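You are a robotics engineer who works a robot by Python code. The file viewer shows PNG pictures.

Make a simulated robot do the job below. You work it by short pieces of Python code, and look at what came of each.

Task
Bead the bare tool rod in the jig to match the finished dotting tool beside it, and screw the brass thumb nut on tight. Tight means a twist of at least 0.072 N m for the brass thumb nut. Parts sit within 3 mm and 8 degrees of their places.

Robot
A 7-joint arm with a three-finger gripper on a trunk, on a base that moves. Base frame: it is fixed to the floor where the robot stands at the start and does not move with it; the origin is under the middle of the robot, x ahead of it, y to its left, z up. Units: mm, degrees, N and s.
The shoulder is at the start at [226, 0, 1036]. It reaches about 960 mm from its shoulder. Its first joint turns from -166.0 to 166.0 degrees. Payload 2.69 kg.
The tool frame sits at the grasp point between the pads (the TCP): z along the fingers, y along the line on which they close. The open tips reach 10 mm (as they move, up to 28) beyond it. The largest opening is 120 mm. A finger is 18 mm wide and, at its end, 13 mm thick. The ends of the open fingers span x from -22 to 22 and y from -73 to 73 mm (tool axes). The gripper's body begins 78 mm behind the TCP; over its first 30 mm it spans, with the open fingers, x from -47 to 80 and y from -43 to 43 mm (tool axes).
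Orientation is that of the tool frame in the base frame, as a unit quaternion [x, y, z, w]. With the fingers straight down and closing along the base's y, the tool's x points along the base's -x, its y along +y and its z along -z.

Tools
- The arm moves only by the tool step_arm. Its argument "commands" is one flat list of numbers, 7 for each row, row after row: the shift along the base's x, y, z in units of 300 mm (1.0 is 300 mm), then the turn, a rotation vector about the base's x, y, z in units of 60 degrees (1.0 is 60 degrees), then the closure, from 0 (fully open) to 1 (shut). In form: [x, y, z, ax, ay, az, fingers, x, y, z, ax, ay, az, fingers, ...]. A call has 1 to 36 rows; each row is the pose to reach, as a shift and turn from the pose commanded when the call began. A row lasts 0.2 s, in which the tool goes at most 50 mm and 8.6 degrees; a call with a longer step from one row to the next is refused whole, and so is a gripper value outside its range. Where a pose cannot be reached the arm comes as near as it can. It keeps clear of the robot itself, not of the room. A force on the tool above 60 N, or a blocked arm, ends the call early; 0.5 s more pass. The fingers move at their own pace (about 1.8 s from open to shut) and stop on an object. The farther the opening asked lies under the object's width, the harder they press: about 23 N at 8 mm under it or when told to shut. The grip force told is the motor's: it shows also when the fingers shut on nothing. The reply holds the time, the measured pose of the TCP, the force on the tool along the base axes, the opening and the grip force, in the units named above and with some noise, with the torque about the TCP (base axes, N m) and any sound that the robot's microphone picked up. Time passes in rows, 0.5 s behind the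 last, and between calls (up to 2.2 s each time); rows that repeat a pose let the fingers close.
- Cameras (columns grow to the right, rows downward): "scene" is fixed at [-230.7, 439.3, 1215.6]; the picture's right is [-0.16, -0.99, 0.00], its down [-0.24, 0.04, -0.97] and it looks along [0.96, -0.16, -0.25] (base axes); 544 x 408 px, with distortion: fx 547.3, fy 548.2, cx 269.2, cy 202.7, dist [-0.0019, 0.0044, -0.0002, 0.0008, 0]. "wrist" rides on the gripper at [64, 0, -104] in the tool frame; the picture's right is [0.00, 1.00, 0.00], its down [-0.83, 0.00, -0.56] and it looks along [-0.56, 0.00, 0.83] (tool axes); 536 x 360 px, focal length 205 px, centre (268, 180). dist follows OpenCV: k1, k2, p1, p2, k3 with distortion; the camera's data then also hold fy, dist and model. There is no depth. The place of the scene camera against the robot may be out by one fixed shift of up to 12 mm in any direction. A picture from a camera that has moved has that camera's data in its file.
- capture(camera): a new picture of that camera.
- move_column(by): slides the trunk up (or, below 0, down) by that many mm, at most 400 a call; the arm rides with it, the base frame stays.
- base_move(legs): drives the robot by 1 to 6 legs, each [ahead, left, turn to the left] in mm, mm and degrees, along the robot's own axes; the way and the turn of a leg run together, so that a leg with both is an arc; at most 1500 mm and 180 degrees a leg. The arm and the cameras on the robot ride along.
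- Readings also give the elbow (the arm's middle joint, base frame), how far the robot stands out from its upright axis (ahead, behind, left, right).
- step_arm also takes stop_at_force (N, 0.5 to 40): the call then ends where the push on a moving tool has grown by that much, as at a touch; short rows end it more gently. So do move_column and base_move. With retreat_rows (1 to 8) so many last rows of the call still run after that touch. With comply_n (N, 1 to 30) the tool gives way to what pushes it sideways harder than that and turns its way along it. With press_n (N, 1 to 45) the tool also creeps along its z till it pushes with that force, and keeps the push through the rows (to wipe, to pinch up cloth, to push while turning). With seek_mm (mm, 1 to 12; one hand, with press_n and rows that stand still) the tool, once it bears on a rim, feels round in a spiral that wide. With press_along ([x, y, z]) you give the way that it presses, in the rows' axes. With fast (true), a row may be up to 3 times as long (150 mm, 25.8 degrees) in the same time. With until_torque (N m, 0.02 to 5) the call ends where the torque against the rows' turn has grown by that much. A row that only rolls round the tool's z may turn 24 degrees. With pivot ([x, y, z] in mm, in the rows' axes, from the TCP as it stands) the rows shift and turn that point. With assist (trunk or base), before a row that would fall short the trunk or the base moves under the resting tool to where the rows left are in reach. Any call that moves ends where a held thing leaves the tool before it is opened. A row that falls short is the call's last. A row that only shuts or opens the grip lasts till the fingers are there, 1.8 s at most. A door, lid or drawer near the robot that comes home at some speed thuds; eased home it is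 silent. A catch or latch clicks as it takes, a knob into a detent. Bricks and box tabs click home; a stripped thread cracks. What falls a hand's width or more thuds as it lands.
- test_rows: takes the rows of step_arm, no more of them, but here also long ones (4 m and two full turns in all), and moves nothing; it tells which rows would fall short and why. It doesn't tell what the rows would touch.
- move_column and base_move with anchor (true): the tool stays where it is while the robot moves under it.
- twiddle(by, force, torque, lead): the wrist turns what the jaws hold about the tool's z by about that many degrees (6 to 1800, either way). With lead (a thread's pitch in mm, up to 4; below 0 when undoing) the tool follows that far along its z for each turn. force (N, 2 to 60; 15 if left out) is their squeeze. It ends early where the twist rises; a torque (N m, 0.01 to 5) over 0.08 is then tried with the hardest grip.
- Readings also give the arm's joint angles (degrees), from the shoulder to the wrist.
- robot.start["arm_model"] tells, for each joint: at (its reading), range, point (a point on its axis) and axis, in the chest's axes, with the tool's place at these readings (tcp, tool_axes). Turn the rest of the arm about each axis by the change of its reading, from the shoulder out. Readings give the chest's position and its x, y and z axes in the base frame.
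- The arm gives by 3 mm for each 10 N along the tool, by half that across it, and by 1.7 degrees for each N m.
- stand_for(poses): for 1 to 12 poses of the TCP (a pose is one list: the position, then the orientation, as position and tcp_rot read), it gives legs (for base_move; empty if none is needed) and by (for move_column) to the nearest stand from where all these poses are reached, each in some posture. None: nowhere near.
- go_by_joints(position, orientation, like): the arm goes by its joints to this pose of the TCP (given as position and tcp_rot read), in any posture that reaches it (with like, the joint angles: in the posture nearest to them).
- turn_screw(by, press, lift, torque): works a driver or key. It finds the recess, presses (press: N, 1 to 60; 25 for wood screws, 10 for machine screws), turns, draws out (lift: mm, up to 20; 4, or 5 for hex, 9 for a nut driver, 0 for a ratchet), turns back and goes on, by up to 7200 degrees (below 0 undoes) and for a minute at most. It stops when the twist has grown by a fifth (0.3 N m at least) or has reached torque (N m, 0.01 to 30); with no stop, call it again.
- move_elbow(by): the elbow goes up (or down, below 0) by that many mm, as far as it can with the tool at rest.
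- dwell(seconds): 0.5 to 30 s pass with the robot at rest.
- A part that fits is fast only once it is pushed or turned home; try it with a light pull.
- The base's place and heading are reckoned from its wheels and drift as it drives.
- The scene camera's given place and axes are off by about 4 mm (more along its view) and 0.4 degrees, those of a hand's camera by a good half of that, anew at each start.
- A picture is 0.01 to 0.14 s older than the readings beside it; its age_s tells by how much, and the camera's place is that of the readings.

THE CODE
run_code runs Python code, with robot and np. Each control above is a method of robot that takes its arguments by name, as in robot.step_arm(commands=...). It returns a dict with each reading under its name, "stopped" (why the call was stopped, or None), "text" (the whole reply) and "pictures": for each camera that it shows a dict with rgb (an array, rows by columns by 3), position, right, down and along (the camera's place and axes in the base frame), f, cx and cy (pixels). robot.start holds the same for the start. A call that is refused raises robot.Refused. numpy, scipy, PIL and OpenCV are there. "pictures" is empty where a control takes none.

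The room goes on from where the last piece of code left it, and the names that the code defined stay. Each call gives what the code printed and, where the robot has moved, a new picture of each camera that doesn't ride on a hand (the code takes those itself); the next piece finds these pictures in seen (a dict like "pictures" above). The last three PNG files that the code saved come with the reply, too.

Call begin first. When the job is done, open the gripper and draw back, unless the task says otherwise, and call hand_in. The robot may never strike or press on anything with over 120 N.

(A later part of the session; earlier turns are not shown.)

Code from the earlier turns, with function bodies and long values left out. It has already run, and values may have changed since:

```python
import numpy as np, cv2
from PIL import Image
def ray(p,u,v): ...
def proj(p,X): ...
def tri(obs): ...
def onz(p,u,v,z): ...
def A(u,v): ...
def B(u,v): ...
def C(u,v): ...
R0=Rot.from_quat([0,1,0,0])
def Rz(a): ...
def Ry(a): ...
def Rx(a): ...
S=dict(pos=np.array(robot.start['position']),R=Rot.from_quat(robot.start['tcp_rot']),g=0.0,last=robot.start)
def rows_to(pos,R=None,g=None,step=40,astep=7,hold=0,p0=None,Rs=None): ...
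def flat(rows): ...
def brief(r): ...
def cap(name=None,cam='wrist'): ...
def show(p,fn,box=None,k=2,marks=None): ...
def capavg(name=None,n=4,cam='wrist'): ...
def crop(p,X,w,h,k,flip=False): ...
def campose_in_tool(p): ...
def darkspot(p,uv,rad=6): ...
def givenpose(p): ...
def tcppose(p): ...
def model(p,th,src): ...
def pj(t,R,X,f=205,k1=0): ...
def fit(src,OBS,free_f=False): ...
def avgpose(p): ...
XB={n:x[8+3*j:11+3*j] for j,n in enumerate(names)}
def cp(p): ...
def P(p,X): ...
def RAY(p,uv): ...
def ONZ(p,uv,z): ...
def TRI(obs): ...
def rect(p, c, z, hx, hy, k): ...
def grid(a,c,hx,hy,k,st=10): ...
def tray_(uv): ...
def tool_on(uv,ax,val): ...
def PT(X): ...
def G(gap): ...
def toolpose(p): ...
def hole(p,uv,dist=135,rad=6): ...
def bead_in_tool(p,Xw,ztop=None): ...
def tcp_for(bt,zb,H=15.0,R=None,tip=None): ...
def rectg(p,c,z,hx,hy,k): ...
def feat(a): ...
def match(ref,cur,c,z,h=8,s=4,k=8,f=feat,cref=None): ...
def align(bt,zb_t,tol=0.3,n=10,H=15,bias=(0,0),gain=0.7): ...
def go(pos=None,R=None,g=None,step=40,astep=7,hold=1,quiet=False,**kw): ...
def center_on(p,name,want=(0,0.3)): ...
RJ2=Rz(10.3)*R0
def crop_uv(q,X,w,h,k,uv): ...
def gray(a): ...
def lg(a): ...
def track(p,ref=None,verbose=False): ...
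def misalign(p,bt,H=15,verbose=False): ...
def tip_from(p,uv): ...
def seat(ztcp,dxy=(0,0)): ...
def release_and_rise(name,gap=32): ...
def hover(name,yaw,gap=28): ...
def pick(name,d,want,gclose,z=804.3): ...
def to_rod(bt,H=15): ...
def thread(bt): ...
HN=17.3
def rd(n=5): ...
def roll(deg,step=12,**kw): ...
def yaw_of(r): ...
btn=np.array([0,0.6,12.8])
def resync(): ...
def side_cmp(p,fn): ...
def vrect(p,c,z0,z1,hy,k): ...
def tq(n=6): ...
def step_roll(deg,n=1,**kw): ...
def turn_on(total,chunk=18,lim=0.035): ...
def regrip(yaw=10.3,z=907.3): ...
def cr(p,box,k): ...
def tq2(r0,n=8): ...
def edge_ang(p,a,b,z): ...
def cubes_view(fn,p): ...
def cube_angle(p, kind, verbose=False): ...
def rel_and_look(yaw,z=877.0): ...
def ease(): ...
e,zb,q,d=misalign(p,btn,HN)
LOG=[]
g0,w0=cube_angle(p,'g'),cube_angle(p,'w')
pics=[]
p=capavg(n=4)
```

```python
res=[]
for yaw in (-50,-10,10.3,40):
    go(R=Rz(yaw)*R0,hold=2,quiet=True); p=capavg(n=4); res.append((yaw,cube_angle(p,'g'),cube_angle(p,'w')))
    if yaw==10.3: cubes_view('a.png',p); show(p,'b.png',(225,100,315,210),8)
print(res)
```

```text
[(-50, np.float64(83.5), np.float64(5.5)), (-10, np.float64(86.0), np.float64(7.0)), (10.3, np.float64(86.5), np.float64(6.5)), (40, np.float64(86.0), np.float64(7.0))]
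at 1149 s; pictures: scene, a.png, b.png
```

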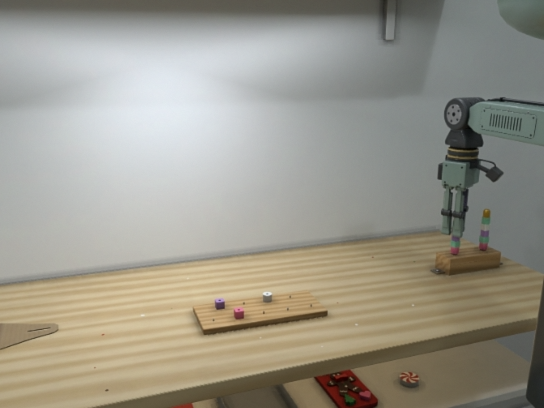

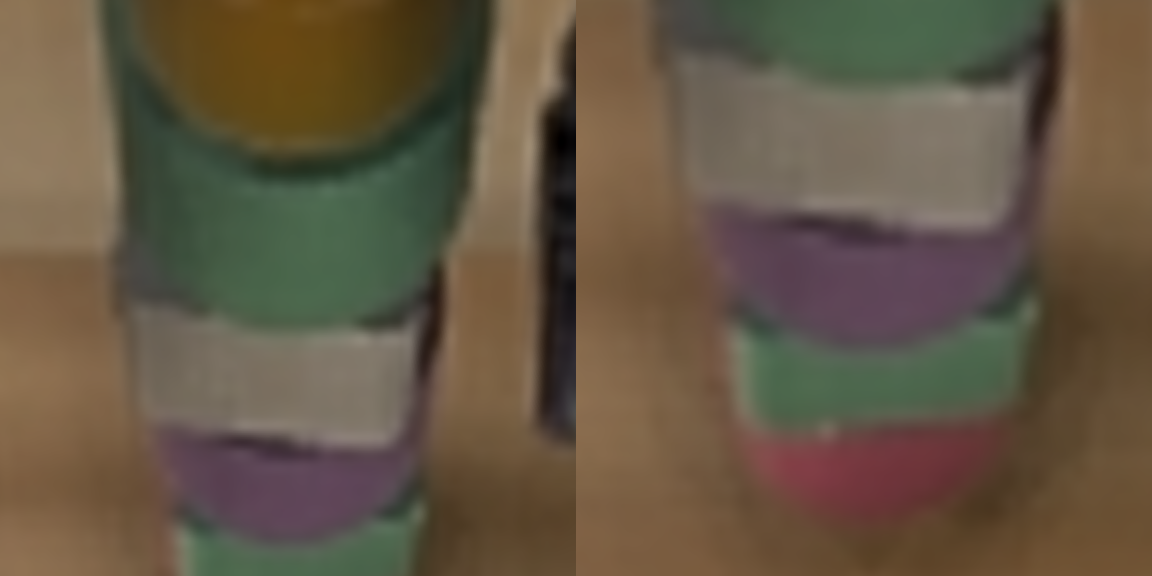

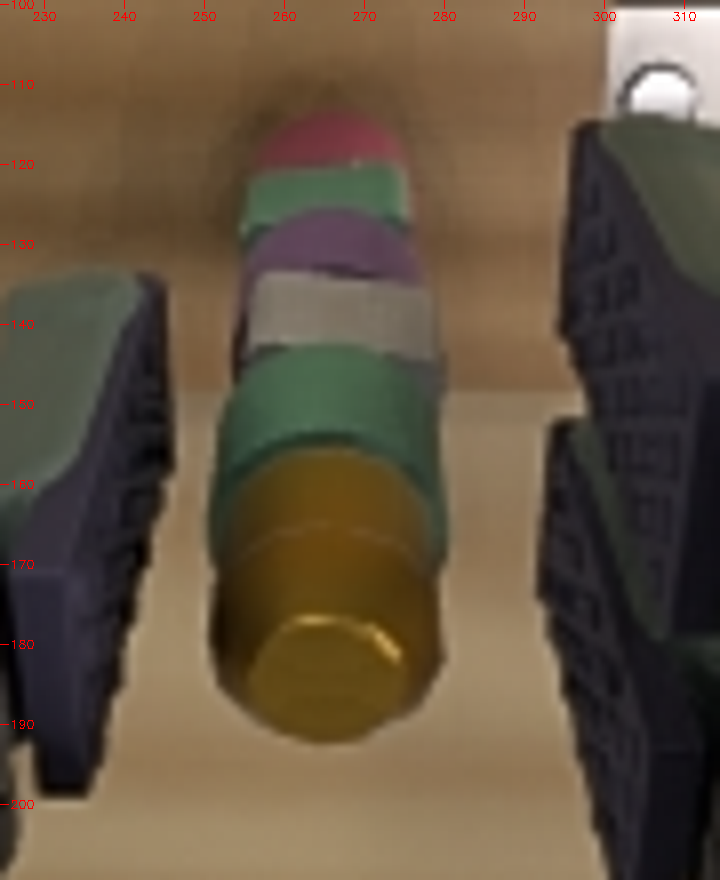

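```python
r=go(S['pos']+[0,-1.0,73],step=10,hold=1,stop_at_force=3); assert not r['stopped']
go((800,-195,950),R=RJ2,hold=1); go(g=0.0,hold=1)
go((785,-212,900),R=Rz(10.3)*Ry(-40)*R0,step=20,hold=3)
p=capavg('side3'); side_cmp(p,'a.png')
go((740,-150,980),R=R0,step=25,hold=1)
go((680,300,900),hold=3)
p=capavg('tend'); c=(710,305)
Image.fromarray(grid(rect(p,c,787,65,115,4),c,65,115,4)).save('b.png')
for n in ('pinkC','purC','whR'):
    print(n,(bead_in_tool(p,XB[n])[1]-XB[n]).round(1))
r=go((560,200,1020),hold=2); print(r['text'])
sc=capavg('s',n=6,cam='scene'); show(sc,'c.png',(420,195,520,285),9)
```

```text
t 1152.0 pos [856.7, -160.0, 948.8] rot [-0.341, 0.94, 0.001, 0.001] F [0.0, -0.4, 0.4] M [0.02, 0.01, 0.01] gap 32.5 gf 0.0 stop None
t 1153.5 pos [799.9, -197.0, 949.9] rot [-0.087, 0.996, -0.003, 0.002] F [-0.1, 0.0, -0.1] M [0.02, 0.02, 0.0] gap 32.5 gf 0.1 stop None
t 1155.0 pos [800.0, -196.6, 949.6] rot [-0.087, 0.996, -0.003, 0.001] F [-0.2, -0.8, -0.7] M [0.01, 0.0, 0.02] gap 119.7 gf 0.0 stop None
t 1156.9 pos [785.4, -212.7, 900.1] rot [-0.082, 0.937, 0.029, 0.339] F [0.5, -0.8, 0.7] M [0.0, 0.0, 0.01] gap 119.7 gf 0.0 stop None
t 1158.7 pos [739.8, -150.2, 979.8] rot [0.003, 1.0, -0.003, 0.002] F [0.0, -0.7, 0.2] M [0.01, -0.03, 0.01] gap 119.7 gf 0.1 stop None
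t 1161.8 pos [678.7, 301.0, 901.3] rot [0.002, 1.0, -0.004, 0.002] F [-0.7, 0.2, -0.2] M [0.03, -0.01, 0.0] gap 119.7 gf 0.1 stop None
pinkC [1.  0.1 0. ]
purC [1.2 0.4 0. ]
whR [ 1.6 -0.2  0. ]
t 1163.4 pos [560.6, 200.0, 1020.2] rot [0.002, 1.0, -0.002, 0.004] F [0.4, 0.1, 1.0] M [-0.02, 0.02, 0.0] gap 119.7 gf 0.2 stop None
clock: 1163.4
position: [560.6, 200.0, 1020.2]
tcp_rot: [0.002, 1.0, -0.002, 0.004]
force: [0.4, 0.1, 1.0]
mean force: [-0.96, -0.93, 0.67]
moment: [-0.02, 0.02, 0.0]
finger_gap: 119.7
gripper_force: 0.2
joint angles: [33.0, 113.3, -66.7, 113.4, 120.6, -100.4, 88.3]
elbow: [513.9, -149.5, 1172.7]
joints allow a turn about the tool's z of: [90.0, -260.0]
trunk travel left (down, up): [-597.0, 16.0]
robot x, y, heading: [0.3, -0.5, 0.0]
stands out: [613.0, 306.0, 306.0, 306.0]
chest position: [127.1, -0.0, 1019.4]
chest axes: [[1.0, 0.0001, -0.0003], [-0.0001, 1.0, -0.0002], [0.0003, 0.0002, 1.0]]
at 1163 s; pictures: scene, a.png, b.png, c.png
```

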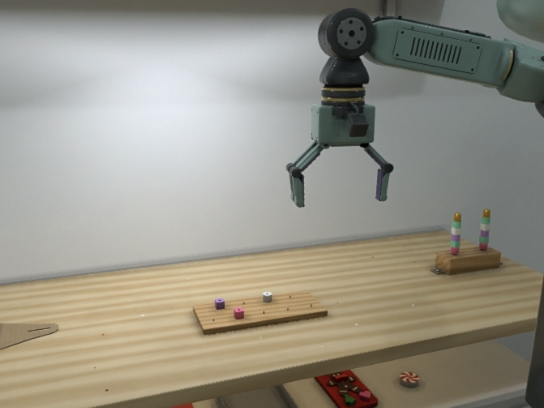

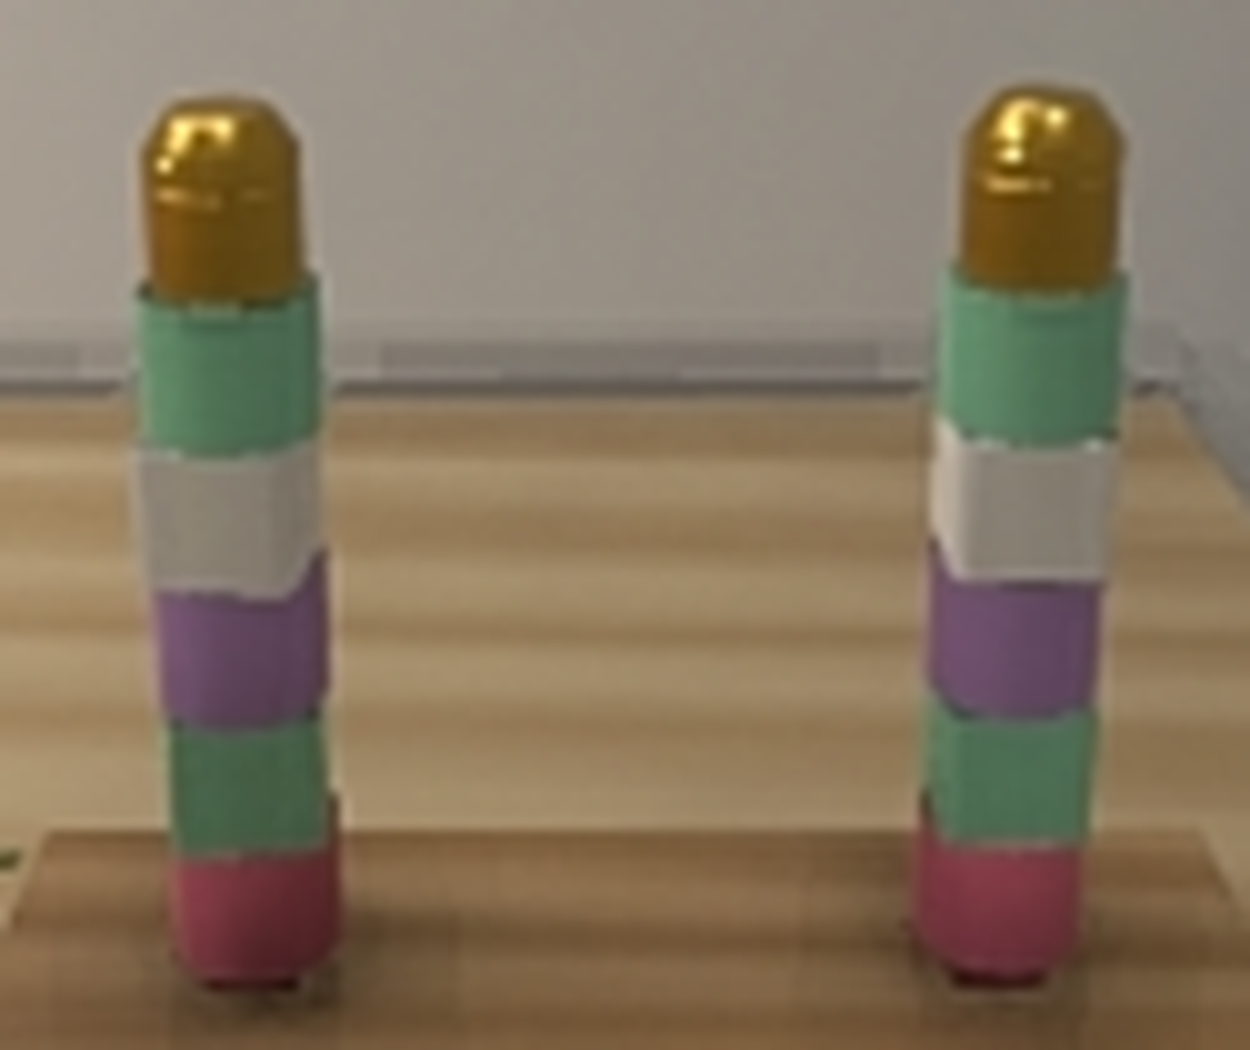

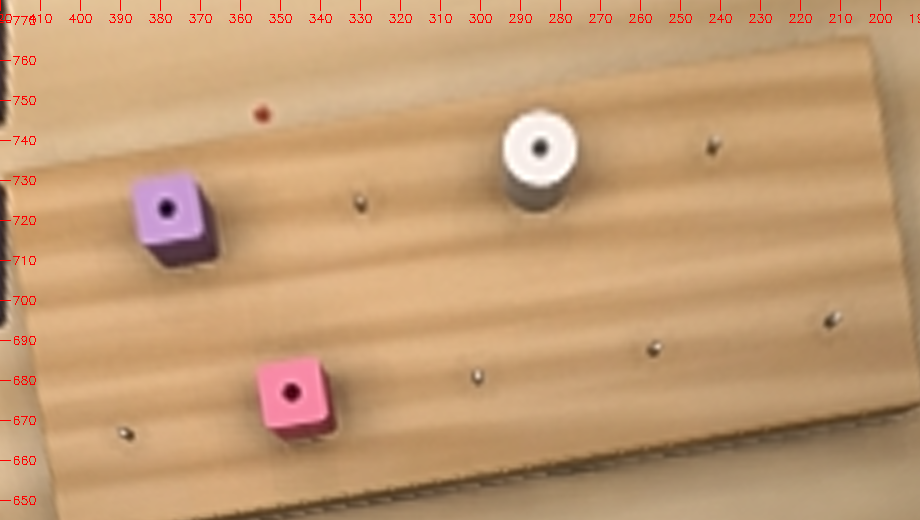

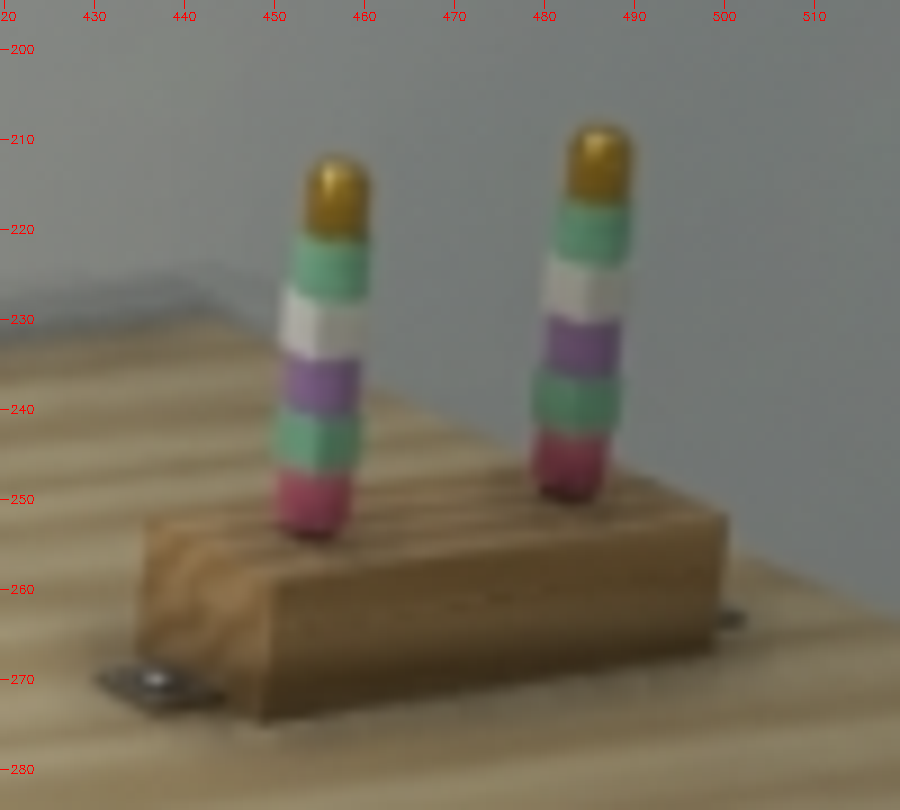

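Request:
hand_in()

```text
Handed in.
```

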